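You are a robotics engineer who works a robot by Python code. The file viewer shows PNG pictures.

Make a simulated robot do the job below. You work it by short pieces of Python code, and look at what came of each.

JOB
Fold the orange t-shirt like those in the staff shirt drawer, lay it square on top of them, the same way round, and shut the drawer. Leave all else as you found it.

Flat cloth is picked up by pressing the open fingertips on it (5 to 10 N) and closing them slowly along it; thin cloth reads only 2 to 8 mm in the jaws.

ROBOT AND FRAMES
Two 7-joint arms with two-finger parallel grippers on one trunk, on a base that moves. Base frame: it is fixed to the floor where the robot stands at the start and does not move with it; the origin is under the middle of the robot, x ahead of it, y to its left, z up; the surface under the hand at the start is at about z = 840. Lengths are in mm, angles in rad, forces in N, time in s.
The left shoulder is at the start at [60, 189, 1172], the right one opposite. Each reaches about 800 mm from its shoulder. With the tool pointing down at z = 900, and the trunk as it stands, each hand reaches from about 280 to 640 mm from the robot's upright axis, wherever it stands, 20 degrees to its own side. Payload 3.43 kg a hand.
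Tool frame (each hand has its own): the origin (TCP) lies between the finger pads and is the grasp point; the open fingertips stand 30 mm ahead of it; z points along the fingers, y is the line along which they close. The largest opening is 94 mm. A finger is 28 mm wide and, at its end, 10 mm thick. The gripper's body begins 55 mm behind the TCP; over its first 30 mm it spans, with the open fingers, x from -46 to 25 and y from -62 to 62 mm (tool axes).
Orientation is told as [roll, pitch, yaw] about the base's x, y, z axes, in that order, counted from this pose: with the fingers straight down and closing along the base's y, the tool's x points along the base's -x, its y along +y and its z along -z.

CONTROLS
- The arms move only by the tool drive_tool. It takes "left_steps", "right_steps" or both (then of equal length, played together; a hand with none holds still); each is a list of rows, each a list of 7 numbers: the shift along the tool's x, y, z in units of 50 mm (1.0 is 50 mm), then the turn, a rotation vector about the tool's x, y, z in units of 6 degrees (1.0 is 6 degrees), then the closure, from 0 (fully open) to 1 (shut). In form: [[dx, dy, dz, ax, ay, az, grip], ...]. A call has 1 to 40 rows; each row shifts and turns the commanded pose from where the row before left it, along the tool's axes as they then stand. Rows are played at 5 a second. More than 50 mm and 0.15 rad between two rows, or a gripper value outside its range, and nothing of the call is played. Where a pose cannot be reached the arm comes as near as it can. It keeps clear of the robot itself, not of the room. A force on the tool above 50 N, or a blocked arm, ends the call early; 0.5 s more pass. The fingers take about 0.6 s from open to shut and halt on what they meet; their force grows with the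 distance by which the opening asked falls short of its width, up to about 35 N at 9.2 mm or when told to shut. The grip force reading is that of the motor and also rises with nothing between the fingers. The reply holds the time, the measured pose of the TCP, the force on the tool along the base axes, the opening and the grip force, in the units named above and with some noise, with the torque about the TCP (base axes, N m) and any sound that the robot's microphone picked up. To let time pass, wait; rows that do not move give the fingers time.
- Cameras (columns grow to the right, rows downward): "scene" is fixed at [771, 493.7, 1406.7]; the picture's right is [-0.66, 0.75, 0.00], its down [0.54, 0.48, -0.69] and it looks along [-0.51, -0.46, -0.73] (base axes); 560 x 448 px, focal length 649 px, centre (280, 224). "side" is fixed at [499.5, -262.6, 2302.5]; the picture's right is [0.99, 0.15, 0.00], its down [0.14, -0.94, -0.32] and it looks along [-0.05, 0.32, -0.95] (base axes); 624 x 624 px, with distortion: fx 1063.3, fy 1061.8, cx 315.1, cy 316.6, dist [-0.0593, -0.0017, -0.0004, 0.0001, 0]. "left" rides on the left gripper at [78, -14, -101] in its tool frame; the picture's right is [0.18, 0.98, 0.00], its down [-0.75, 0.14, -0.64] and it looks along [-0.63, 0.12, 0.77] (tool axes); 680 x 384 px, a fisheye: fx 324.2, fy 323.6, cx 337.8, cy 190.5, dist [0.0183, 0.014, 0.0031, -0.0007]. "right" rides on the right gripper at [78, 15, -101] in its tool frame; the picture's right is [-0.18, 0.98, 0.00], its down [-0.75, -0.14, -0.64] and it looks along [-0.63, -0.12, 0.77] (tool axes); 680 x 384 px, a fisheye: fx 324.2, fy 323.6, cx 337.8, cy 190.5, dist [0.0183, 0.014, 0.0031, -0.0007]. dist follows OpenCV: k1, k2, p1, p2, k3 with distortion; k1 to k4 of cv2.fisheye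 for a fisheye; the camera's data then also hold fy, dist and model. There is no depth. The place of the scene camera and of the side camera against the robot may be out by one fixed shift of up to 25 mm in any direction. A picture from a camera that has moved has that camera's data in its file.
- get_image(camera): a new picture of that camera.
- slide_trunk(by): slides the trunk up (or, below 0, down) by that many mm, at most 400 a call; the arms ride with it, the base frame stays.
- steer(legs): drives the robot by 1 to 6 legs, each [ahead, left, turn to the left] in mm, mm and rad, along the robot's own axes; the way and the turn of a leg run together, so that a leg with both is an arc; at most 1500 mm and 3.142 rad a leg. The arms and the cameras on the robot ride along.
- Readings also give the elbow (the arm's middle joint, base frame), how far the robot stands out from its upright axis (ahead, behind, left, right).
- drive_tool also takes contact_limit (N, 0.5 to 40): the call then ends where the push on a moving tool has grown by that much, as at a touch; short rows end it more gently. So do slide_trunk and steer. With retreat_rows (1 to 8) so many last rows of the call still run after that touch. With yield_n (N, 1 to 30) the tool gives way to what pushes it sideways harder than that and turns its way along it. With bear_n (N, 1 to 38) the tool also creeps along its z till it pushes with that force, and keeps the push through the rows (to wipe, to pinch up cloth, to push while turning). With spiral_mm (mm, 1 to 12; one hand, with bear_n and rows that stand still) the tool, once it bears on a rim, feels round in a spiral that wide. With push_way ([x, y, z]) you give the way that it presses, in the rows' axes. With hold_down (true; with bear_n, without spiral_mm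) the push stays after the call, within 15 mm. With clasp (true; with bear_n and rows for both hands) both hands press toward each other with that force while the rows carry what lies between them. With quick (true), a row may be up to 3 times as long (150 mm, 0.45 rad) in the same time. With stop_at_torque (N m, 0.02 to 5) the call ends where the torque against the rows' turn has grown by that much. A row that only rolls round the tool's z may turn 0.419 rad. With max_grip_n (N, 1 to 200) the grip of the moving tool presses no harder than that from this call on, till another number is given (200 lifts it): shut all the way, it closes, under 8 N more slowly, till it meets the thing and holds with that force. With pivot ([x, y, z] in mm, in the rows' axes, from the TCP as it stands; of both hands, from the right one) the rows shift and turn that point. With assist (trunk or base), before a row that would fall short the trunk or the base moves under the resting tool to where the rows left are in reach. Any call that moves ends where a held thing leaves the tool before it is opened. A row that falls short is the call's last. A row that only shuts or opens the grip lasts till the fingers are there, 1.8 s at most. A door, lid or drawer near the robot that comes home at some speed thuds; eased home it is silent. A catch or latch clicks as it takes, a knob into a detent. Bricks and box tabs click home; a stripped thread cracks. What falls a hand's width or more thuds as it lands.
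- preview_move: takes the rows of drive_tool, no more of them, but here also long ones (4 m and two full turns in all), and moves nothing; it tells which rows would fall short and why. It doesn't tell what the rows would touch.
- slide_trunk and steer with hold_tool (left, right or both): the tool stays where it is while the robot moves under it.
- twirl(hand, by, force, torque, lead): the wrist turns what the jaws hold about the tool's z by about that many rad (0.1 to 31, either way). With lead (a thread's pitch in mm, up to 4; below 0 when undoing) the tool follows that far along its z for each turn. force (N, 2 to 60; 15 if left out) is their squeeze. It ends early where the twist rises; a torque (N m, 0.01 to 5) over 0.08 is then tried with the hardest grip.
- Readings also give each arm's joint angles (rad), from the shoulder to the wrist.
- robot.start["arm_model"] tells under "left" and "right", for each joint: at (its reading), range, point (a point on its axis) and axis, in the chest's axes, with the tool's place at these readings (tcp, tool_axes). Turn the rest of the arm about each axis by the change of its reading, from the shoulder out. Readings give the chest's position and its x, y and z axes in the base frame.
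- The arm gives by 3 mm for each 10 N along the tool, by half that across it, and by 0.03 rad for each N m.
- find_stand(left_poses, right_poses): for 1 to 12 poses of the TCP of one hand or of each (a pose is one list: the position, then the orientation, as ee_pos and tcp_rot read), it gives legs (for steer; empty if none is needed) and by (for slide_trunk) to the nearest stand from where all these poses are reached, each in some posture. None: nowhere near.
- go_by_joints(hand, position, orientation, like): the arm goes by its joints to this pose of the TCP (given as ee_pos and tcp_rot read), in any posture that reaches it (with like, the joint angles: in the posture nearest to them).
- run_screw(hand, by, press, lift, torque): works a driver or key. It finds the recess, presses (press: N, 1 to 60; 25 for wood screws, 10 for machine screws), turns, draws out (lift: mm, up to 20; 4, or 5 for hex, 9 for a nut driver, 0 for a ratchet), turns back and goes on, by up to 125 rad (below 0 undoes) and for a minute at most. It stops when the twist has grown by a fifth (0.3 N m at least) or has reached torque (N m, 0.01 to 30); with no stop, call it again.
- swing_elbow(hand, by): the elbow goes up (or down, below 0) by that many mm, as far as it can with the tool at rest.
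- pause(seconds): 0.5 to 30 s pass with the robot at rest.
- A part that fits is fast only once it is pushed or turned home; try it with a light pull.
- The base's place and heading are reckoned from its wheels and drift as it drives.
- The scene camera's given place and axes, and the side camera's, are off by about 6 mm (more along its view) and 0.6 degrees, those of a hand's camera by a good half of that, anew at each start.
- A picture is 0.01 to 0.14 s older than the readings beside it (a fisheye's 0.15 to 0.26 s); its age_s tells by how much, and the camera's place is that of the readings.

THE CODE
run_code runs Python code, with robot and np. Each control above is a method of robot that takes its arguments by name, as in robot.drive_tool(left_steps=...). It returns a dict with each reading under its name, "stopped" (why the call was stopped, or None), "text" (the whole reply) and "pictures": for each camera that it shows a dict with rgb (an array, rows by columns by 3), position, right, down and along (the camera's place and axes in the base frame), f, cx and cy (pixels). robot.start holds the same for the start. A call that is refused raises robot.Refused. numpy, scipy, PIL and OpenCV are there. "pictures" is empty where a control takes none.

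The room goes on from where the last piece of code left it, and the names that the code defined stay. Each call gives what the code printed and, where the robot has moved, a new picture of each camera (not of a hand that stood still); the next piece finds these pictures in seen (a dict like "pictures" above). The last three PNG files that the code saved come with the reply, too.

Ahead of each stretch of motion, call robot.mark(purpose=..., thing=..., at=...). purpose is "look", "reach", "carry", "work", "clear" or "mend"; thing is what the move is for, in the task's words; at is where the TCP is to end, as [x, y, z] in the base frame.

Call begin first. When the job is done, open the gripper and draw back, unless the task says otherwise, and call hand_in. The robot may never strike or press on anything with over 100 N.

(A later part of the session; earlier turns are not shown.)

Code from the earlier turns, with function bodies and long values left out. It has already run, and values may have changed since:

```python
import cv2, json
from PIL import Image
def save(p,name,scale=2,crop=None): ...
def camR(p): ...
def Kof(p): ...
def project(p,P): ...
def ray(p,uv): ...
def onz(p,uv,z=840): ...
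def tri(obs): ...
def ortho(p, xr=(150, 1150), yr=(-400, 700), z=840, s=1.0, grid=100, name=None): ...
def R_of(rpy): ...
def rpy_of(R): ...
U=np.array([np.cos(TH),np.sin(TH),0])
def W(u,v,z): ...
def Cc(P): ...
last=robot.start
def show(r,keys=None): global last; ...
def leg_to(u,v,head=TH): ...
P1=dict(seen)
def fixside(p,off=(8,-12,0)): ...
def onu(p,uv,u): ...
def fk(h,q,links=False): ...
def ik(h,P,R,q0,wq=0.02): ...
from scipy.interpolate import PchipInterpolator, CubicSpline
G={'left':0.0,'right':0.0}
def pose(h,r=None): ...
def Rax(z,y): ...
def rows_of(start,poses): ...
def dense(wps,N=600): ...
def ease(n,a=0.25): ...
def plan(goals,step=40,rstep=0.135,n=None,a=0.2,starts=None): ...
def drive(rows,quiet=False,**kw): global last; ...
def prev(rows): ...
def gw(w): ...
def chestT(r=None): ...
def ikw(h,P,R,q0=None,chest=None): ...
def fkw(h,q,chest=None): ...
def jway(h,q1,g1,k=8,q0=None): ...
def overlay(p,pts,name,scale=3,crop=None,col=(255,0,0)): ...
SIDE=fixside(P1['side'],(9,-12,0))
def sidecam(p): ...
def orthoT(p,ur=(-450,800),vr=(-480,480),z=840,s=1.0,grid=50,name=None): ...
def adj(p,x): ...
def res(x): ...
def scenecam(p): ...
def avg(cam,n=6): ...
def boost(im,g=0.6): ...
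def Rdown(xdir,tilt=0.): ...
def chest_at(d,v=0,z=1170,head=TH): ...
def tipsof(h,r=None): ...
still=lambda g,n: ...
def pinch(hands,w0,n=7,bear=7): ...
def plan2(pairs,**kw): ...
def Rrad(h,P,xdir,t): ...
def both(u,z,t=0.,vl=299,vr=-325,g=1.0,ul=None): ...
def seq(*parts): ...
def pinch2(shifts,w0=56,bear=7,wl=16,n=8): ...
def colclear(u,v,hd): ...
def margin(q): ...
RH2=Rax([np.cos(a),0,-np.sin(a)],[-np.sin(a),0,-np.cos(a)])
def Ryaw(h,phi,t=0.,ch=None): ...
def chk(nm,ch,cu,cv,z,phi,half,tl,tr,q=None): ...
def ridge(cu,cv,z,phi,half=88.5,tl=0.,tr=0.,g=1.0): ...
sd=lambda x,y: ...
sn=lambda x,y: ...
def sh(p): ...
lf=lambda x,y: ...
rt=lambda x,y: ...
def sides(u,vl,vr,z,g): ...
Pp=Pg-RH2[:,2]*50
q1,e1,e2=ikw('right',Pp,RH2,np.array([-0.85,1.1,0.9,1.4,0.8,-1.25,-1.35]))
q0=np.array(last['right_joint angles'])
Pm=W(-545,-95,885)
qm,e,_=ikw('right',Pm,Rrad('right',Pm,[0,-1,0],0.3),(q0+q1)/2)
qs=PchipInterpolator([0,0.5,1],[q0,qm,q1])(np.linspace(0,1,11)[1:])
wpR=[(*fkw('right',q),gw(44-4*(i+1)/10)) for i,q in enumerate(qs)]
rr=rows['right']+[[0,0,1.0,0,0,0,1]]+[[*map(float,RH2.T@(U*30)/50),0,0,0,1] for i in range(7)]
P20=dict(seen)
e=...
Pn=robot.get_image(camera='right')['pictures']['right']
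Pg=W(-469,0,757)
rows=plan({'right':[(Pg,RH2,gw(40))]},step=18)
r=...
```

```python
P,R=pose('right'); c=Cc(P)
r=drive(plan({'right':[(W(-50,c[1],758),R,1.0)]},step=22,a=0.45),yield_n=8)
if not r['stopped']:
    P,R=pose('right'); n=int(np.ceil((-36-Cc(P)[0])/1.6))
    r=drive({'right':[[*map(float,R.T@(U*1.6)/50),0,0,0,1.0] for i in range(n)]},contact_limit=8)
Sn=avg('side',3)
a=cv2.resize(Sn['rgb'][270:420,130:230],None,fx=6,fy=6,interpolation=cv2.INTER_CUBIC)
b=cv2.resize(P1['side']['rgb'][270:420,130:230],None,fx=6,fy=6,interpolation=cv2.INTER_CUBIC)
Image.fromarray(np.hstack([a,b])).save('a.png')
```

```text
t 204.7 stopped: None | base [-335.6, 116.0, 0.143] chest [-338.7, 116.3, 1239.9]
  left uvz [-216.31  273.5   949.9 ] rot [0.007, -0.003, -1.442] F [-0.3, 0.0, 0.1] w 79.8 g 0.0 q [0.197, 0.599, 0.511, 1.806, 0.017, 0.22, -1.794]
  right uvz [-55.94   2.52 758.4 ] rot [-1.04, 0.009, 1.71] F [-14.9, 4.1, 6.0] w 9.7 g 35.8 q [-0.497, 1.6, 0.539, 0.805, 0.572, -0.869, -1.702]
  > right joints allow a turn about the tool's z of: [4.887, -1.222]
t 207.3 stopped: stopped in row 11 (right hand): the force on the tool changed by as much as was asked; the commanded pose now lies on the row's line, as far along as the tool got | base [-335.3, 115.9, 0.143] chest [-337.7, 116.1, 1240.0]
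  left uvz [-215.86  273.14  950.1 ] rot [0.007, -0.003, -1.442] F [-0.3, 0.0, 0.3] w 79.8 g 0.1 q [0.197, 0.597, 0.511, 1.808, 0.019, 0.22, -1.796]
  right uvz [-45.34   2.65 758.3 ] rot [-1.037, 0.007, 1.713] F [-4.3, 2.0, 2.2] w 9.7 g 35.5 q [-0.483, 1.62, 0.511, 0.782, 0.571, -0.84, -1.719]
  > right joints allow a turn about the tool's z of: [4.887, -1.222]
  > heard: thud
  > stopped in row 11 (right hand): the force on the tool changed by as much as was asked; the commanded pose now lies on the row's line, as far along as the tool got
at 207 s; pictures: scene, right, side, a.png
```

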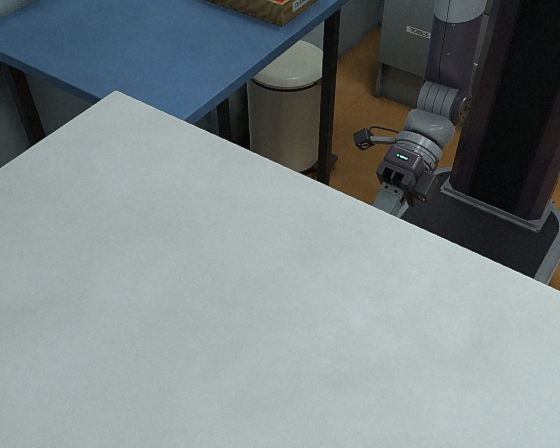

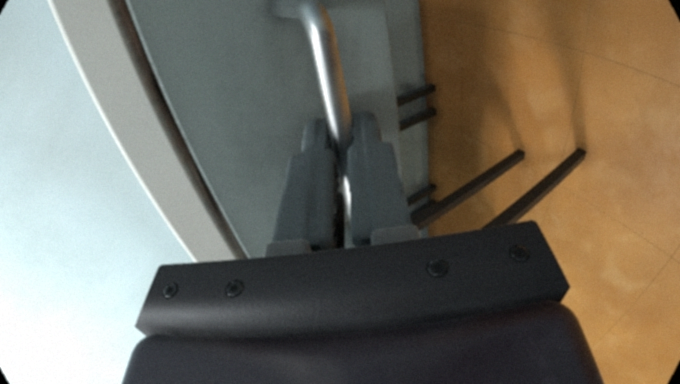

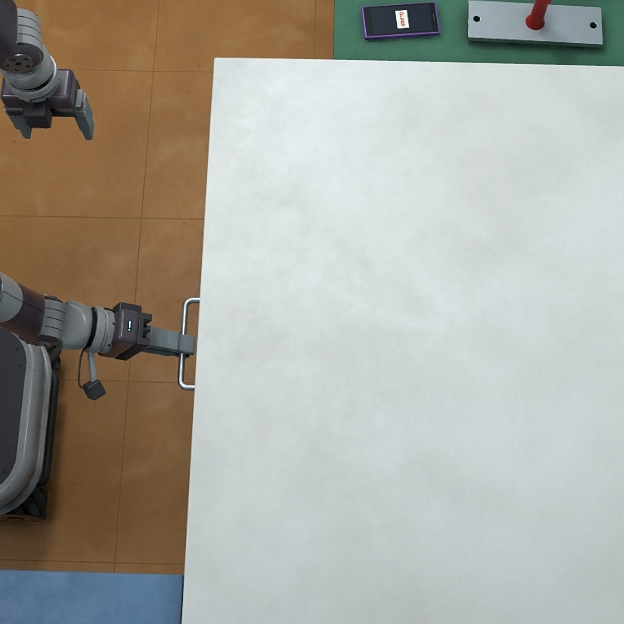

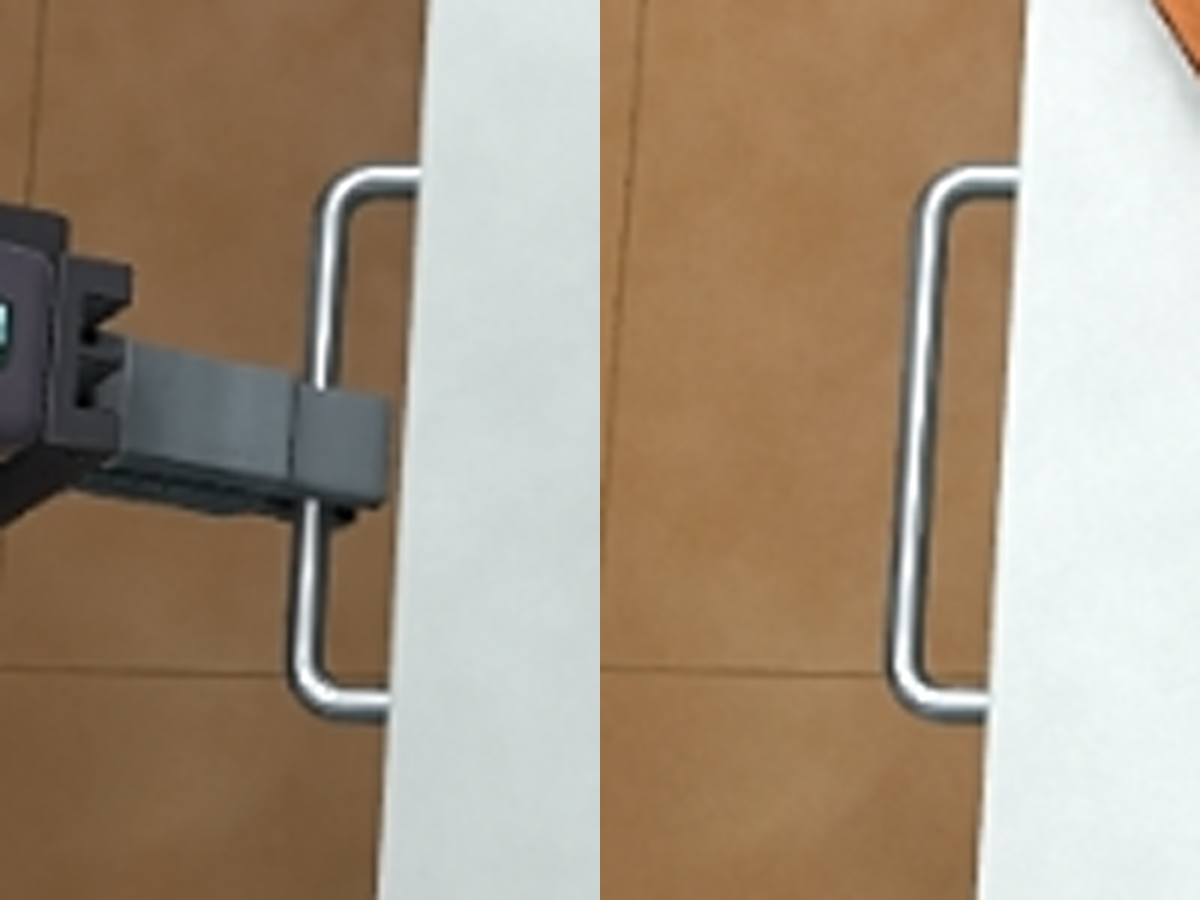

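```python
P,R=pose('right'); G['right']=gw(36)
Pe=P-R[:,2]*130
rows=seq({'right':still(gw(36),1)},plan({'right':[(P-R[:,2]*50,R,gw(40)),(Pe,R,0.0)]},step=28))
pv=prev(rows)
robot.mark(purpose='clear',thing='staff shirt drawer',at=Pe.tolist())
r=drive(rows)
Sn=avg('side',2)
Image.fromarray(np.hstack([Sn['rgb'],P1['side']['rgb']])).save('a.png')
Image.fromarray(np.hstack([avg('scene',2)['rgb'],P1['scene']['rgb']])).save('b.png')
```

```text
every row is in reach
t 209.9 stopped: None | base [-335.5, 116.0, 0.143] chest [-336.3, 116.2, 1239.9]
  left uvz [-214.94  273.22  949.6 ] rot [0.005, -0.003, -1.442] F [-0.1, -0.3, 0.1] w 79.8 g 0.0 q [0.197, 0.597, 0.511, 1.808, 0.019, 0.22, -1.796]
  right uvz [-156.19    0.8   823.5 ] rot [-1.045, 0.005, 1.709] F [0.8, 0.6, 0.8] w 94.1 g 0.1 q [-0.675, 1.175, 0.859, 1.23, 0.641, -1.145, -1.491]
  > right joints allow a turn about the tool's z of: [4.712, -1.571]
at 210 s; pictures: scene, right, side, a.png, b.png
```

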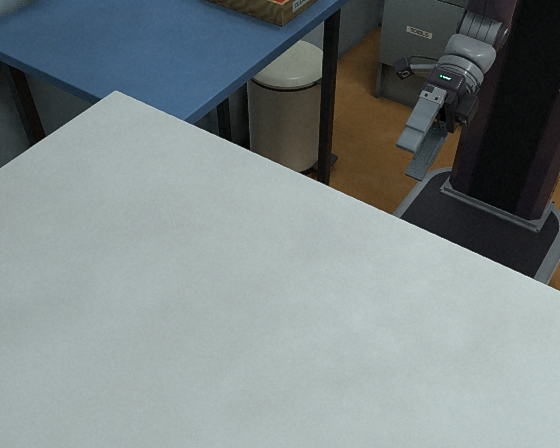

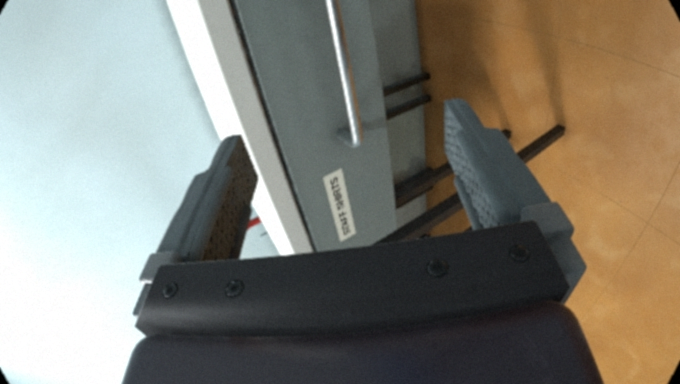

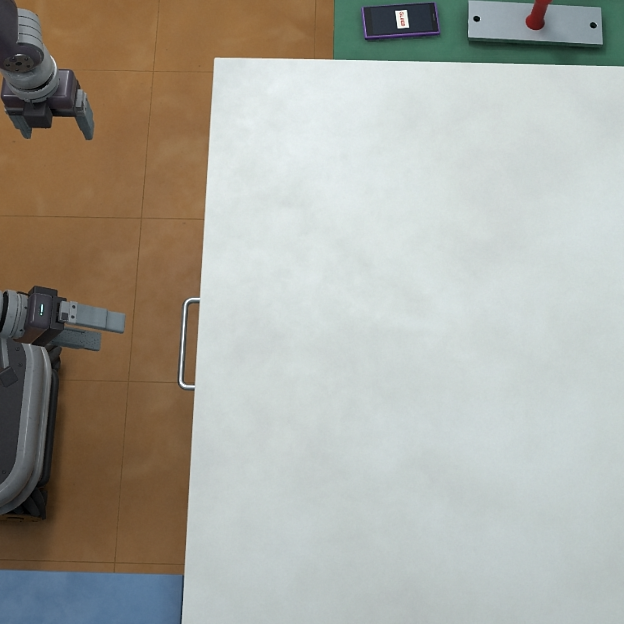

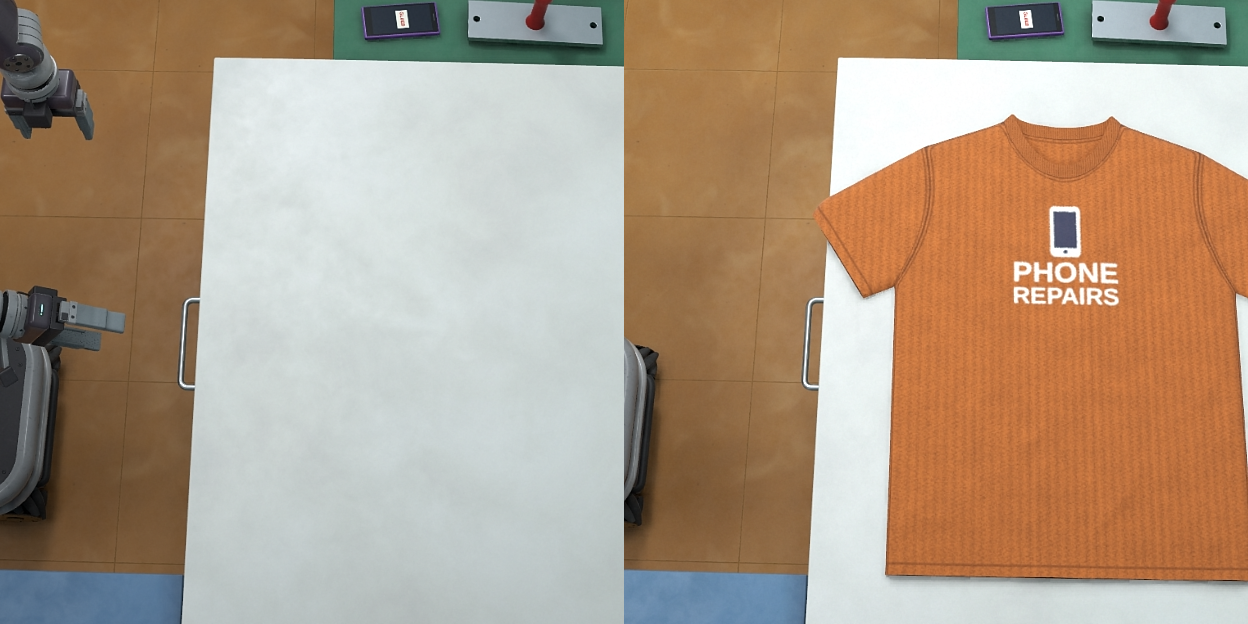

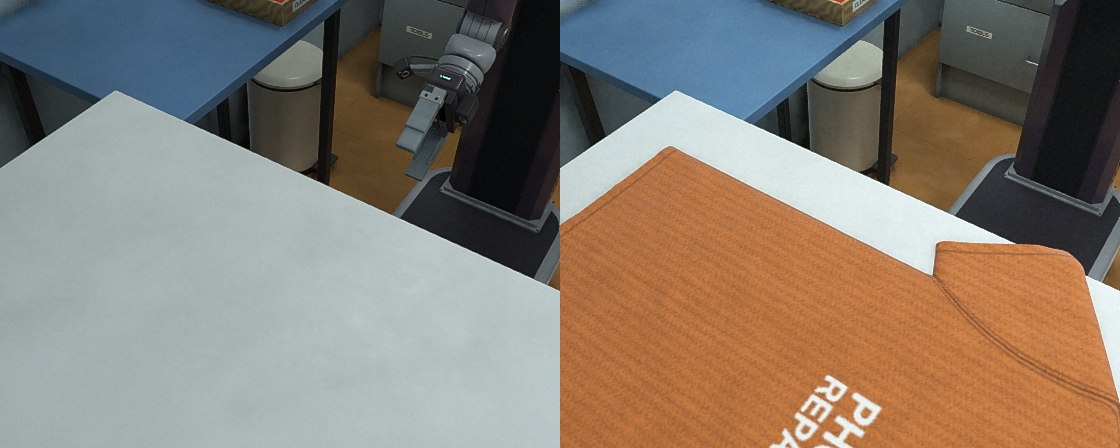

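Request:
hand_in()

```text
Handed in.
```

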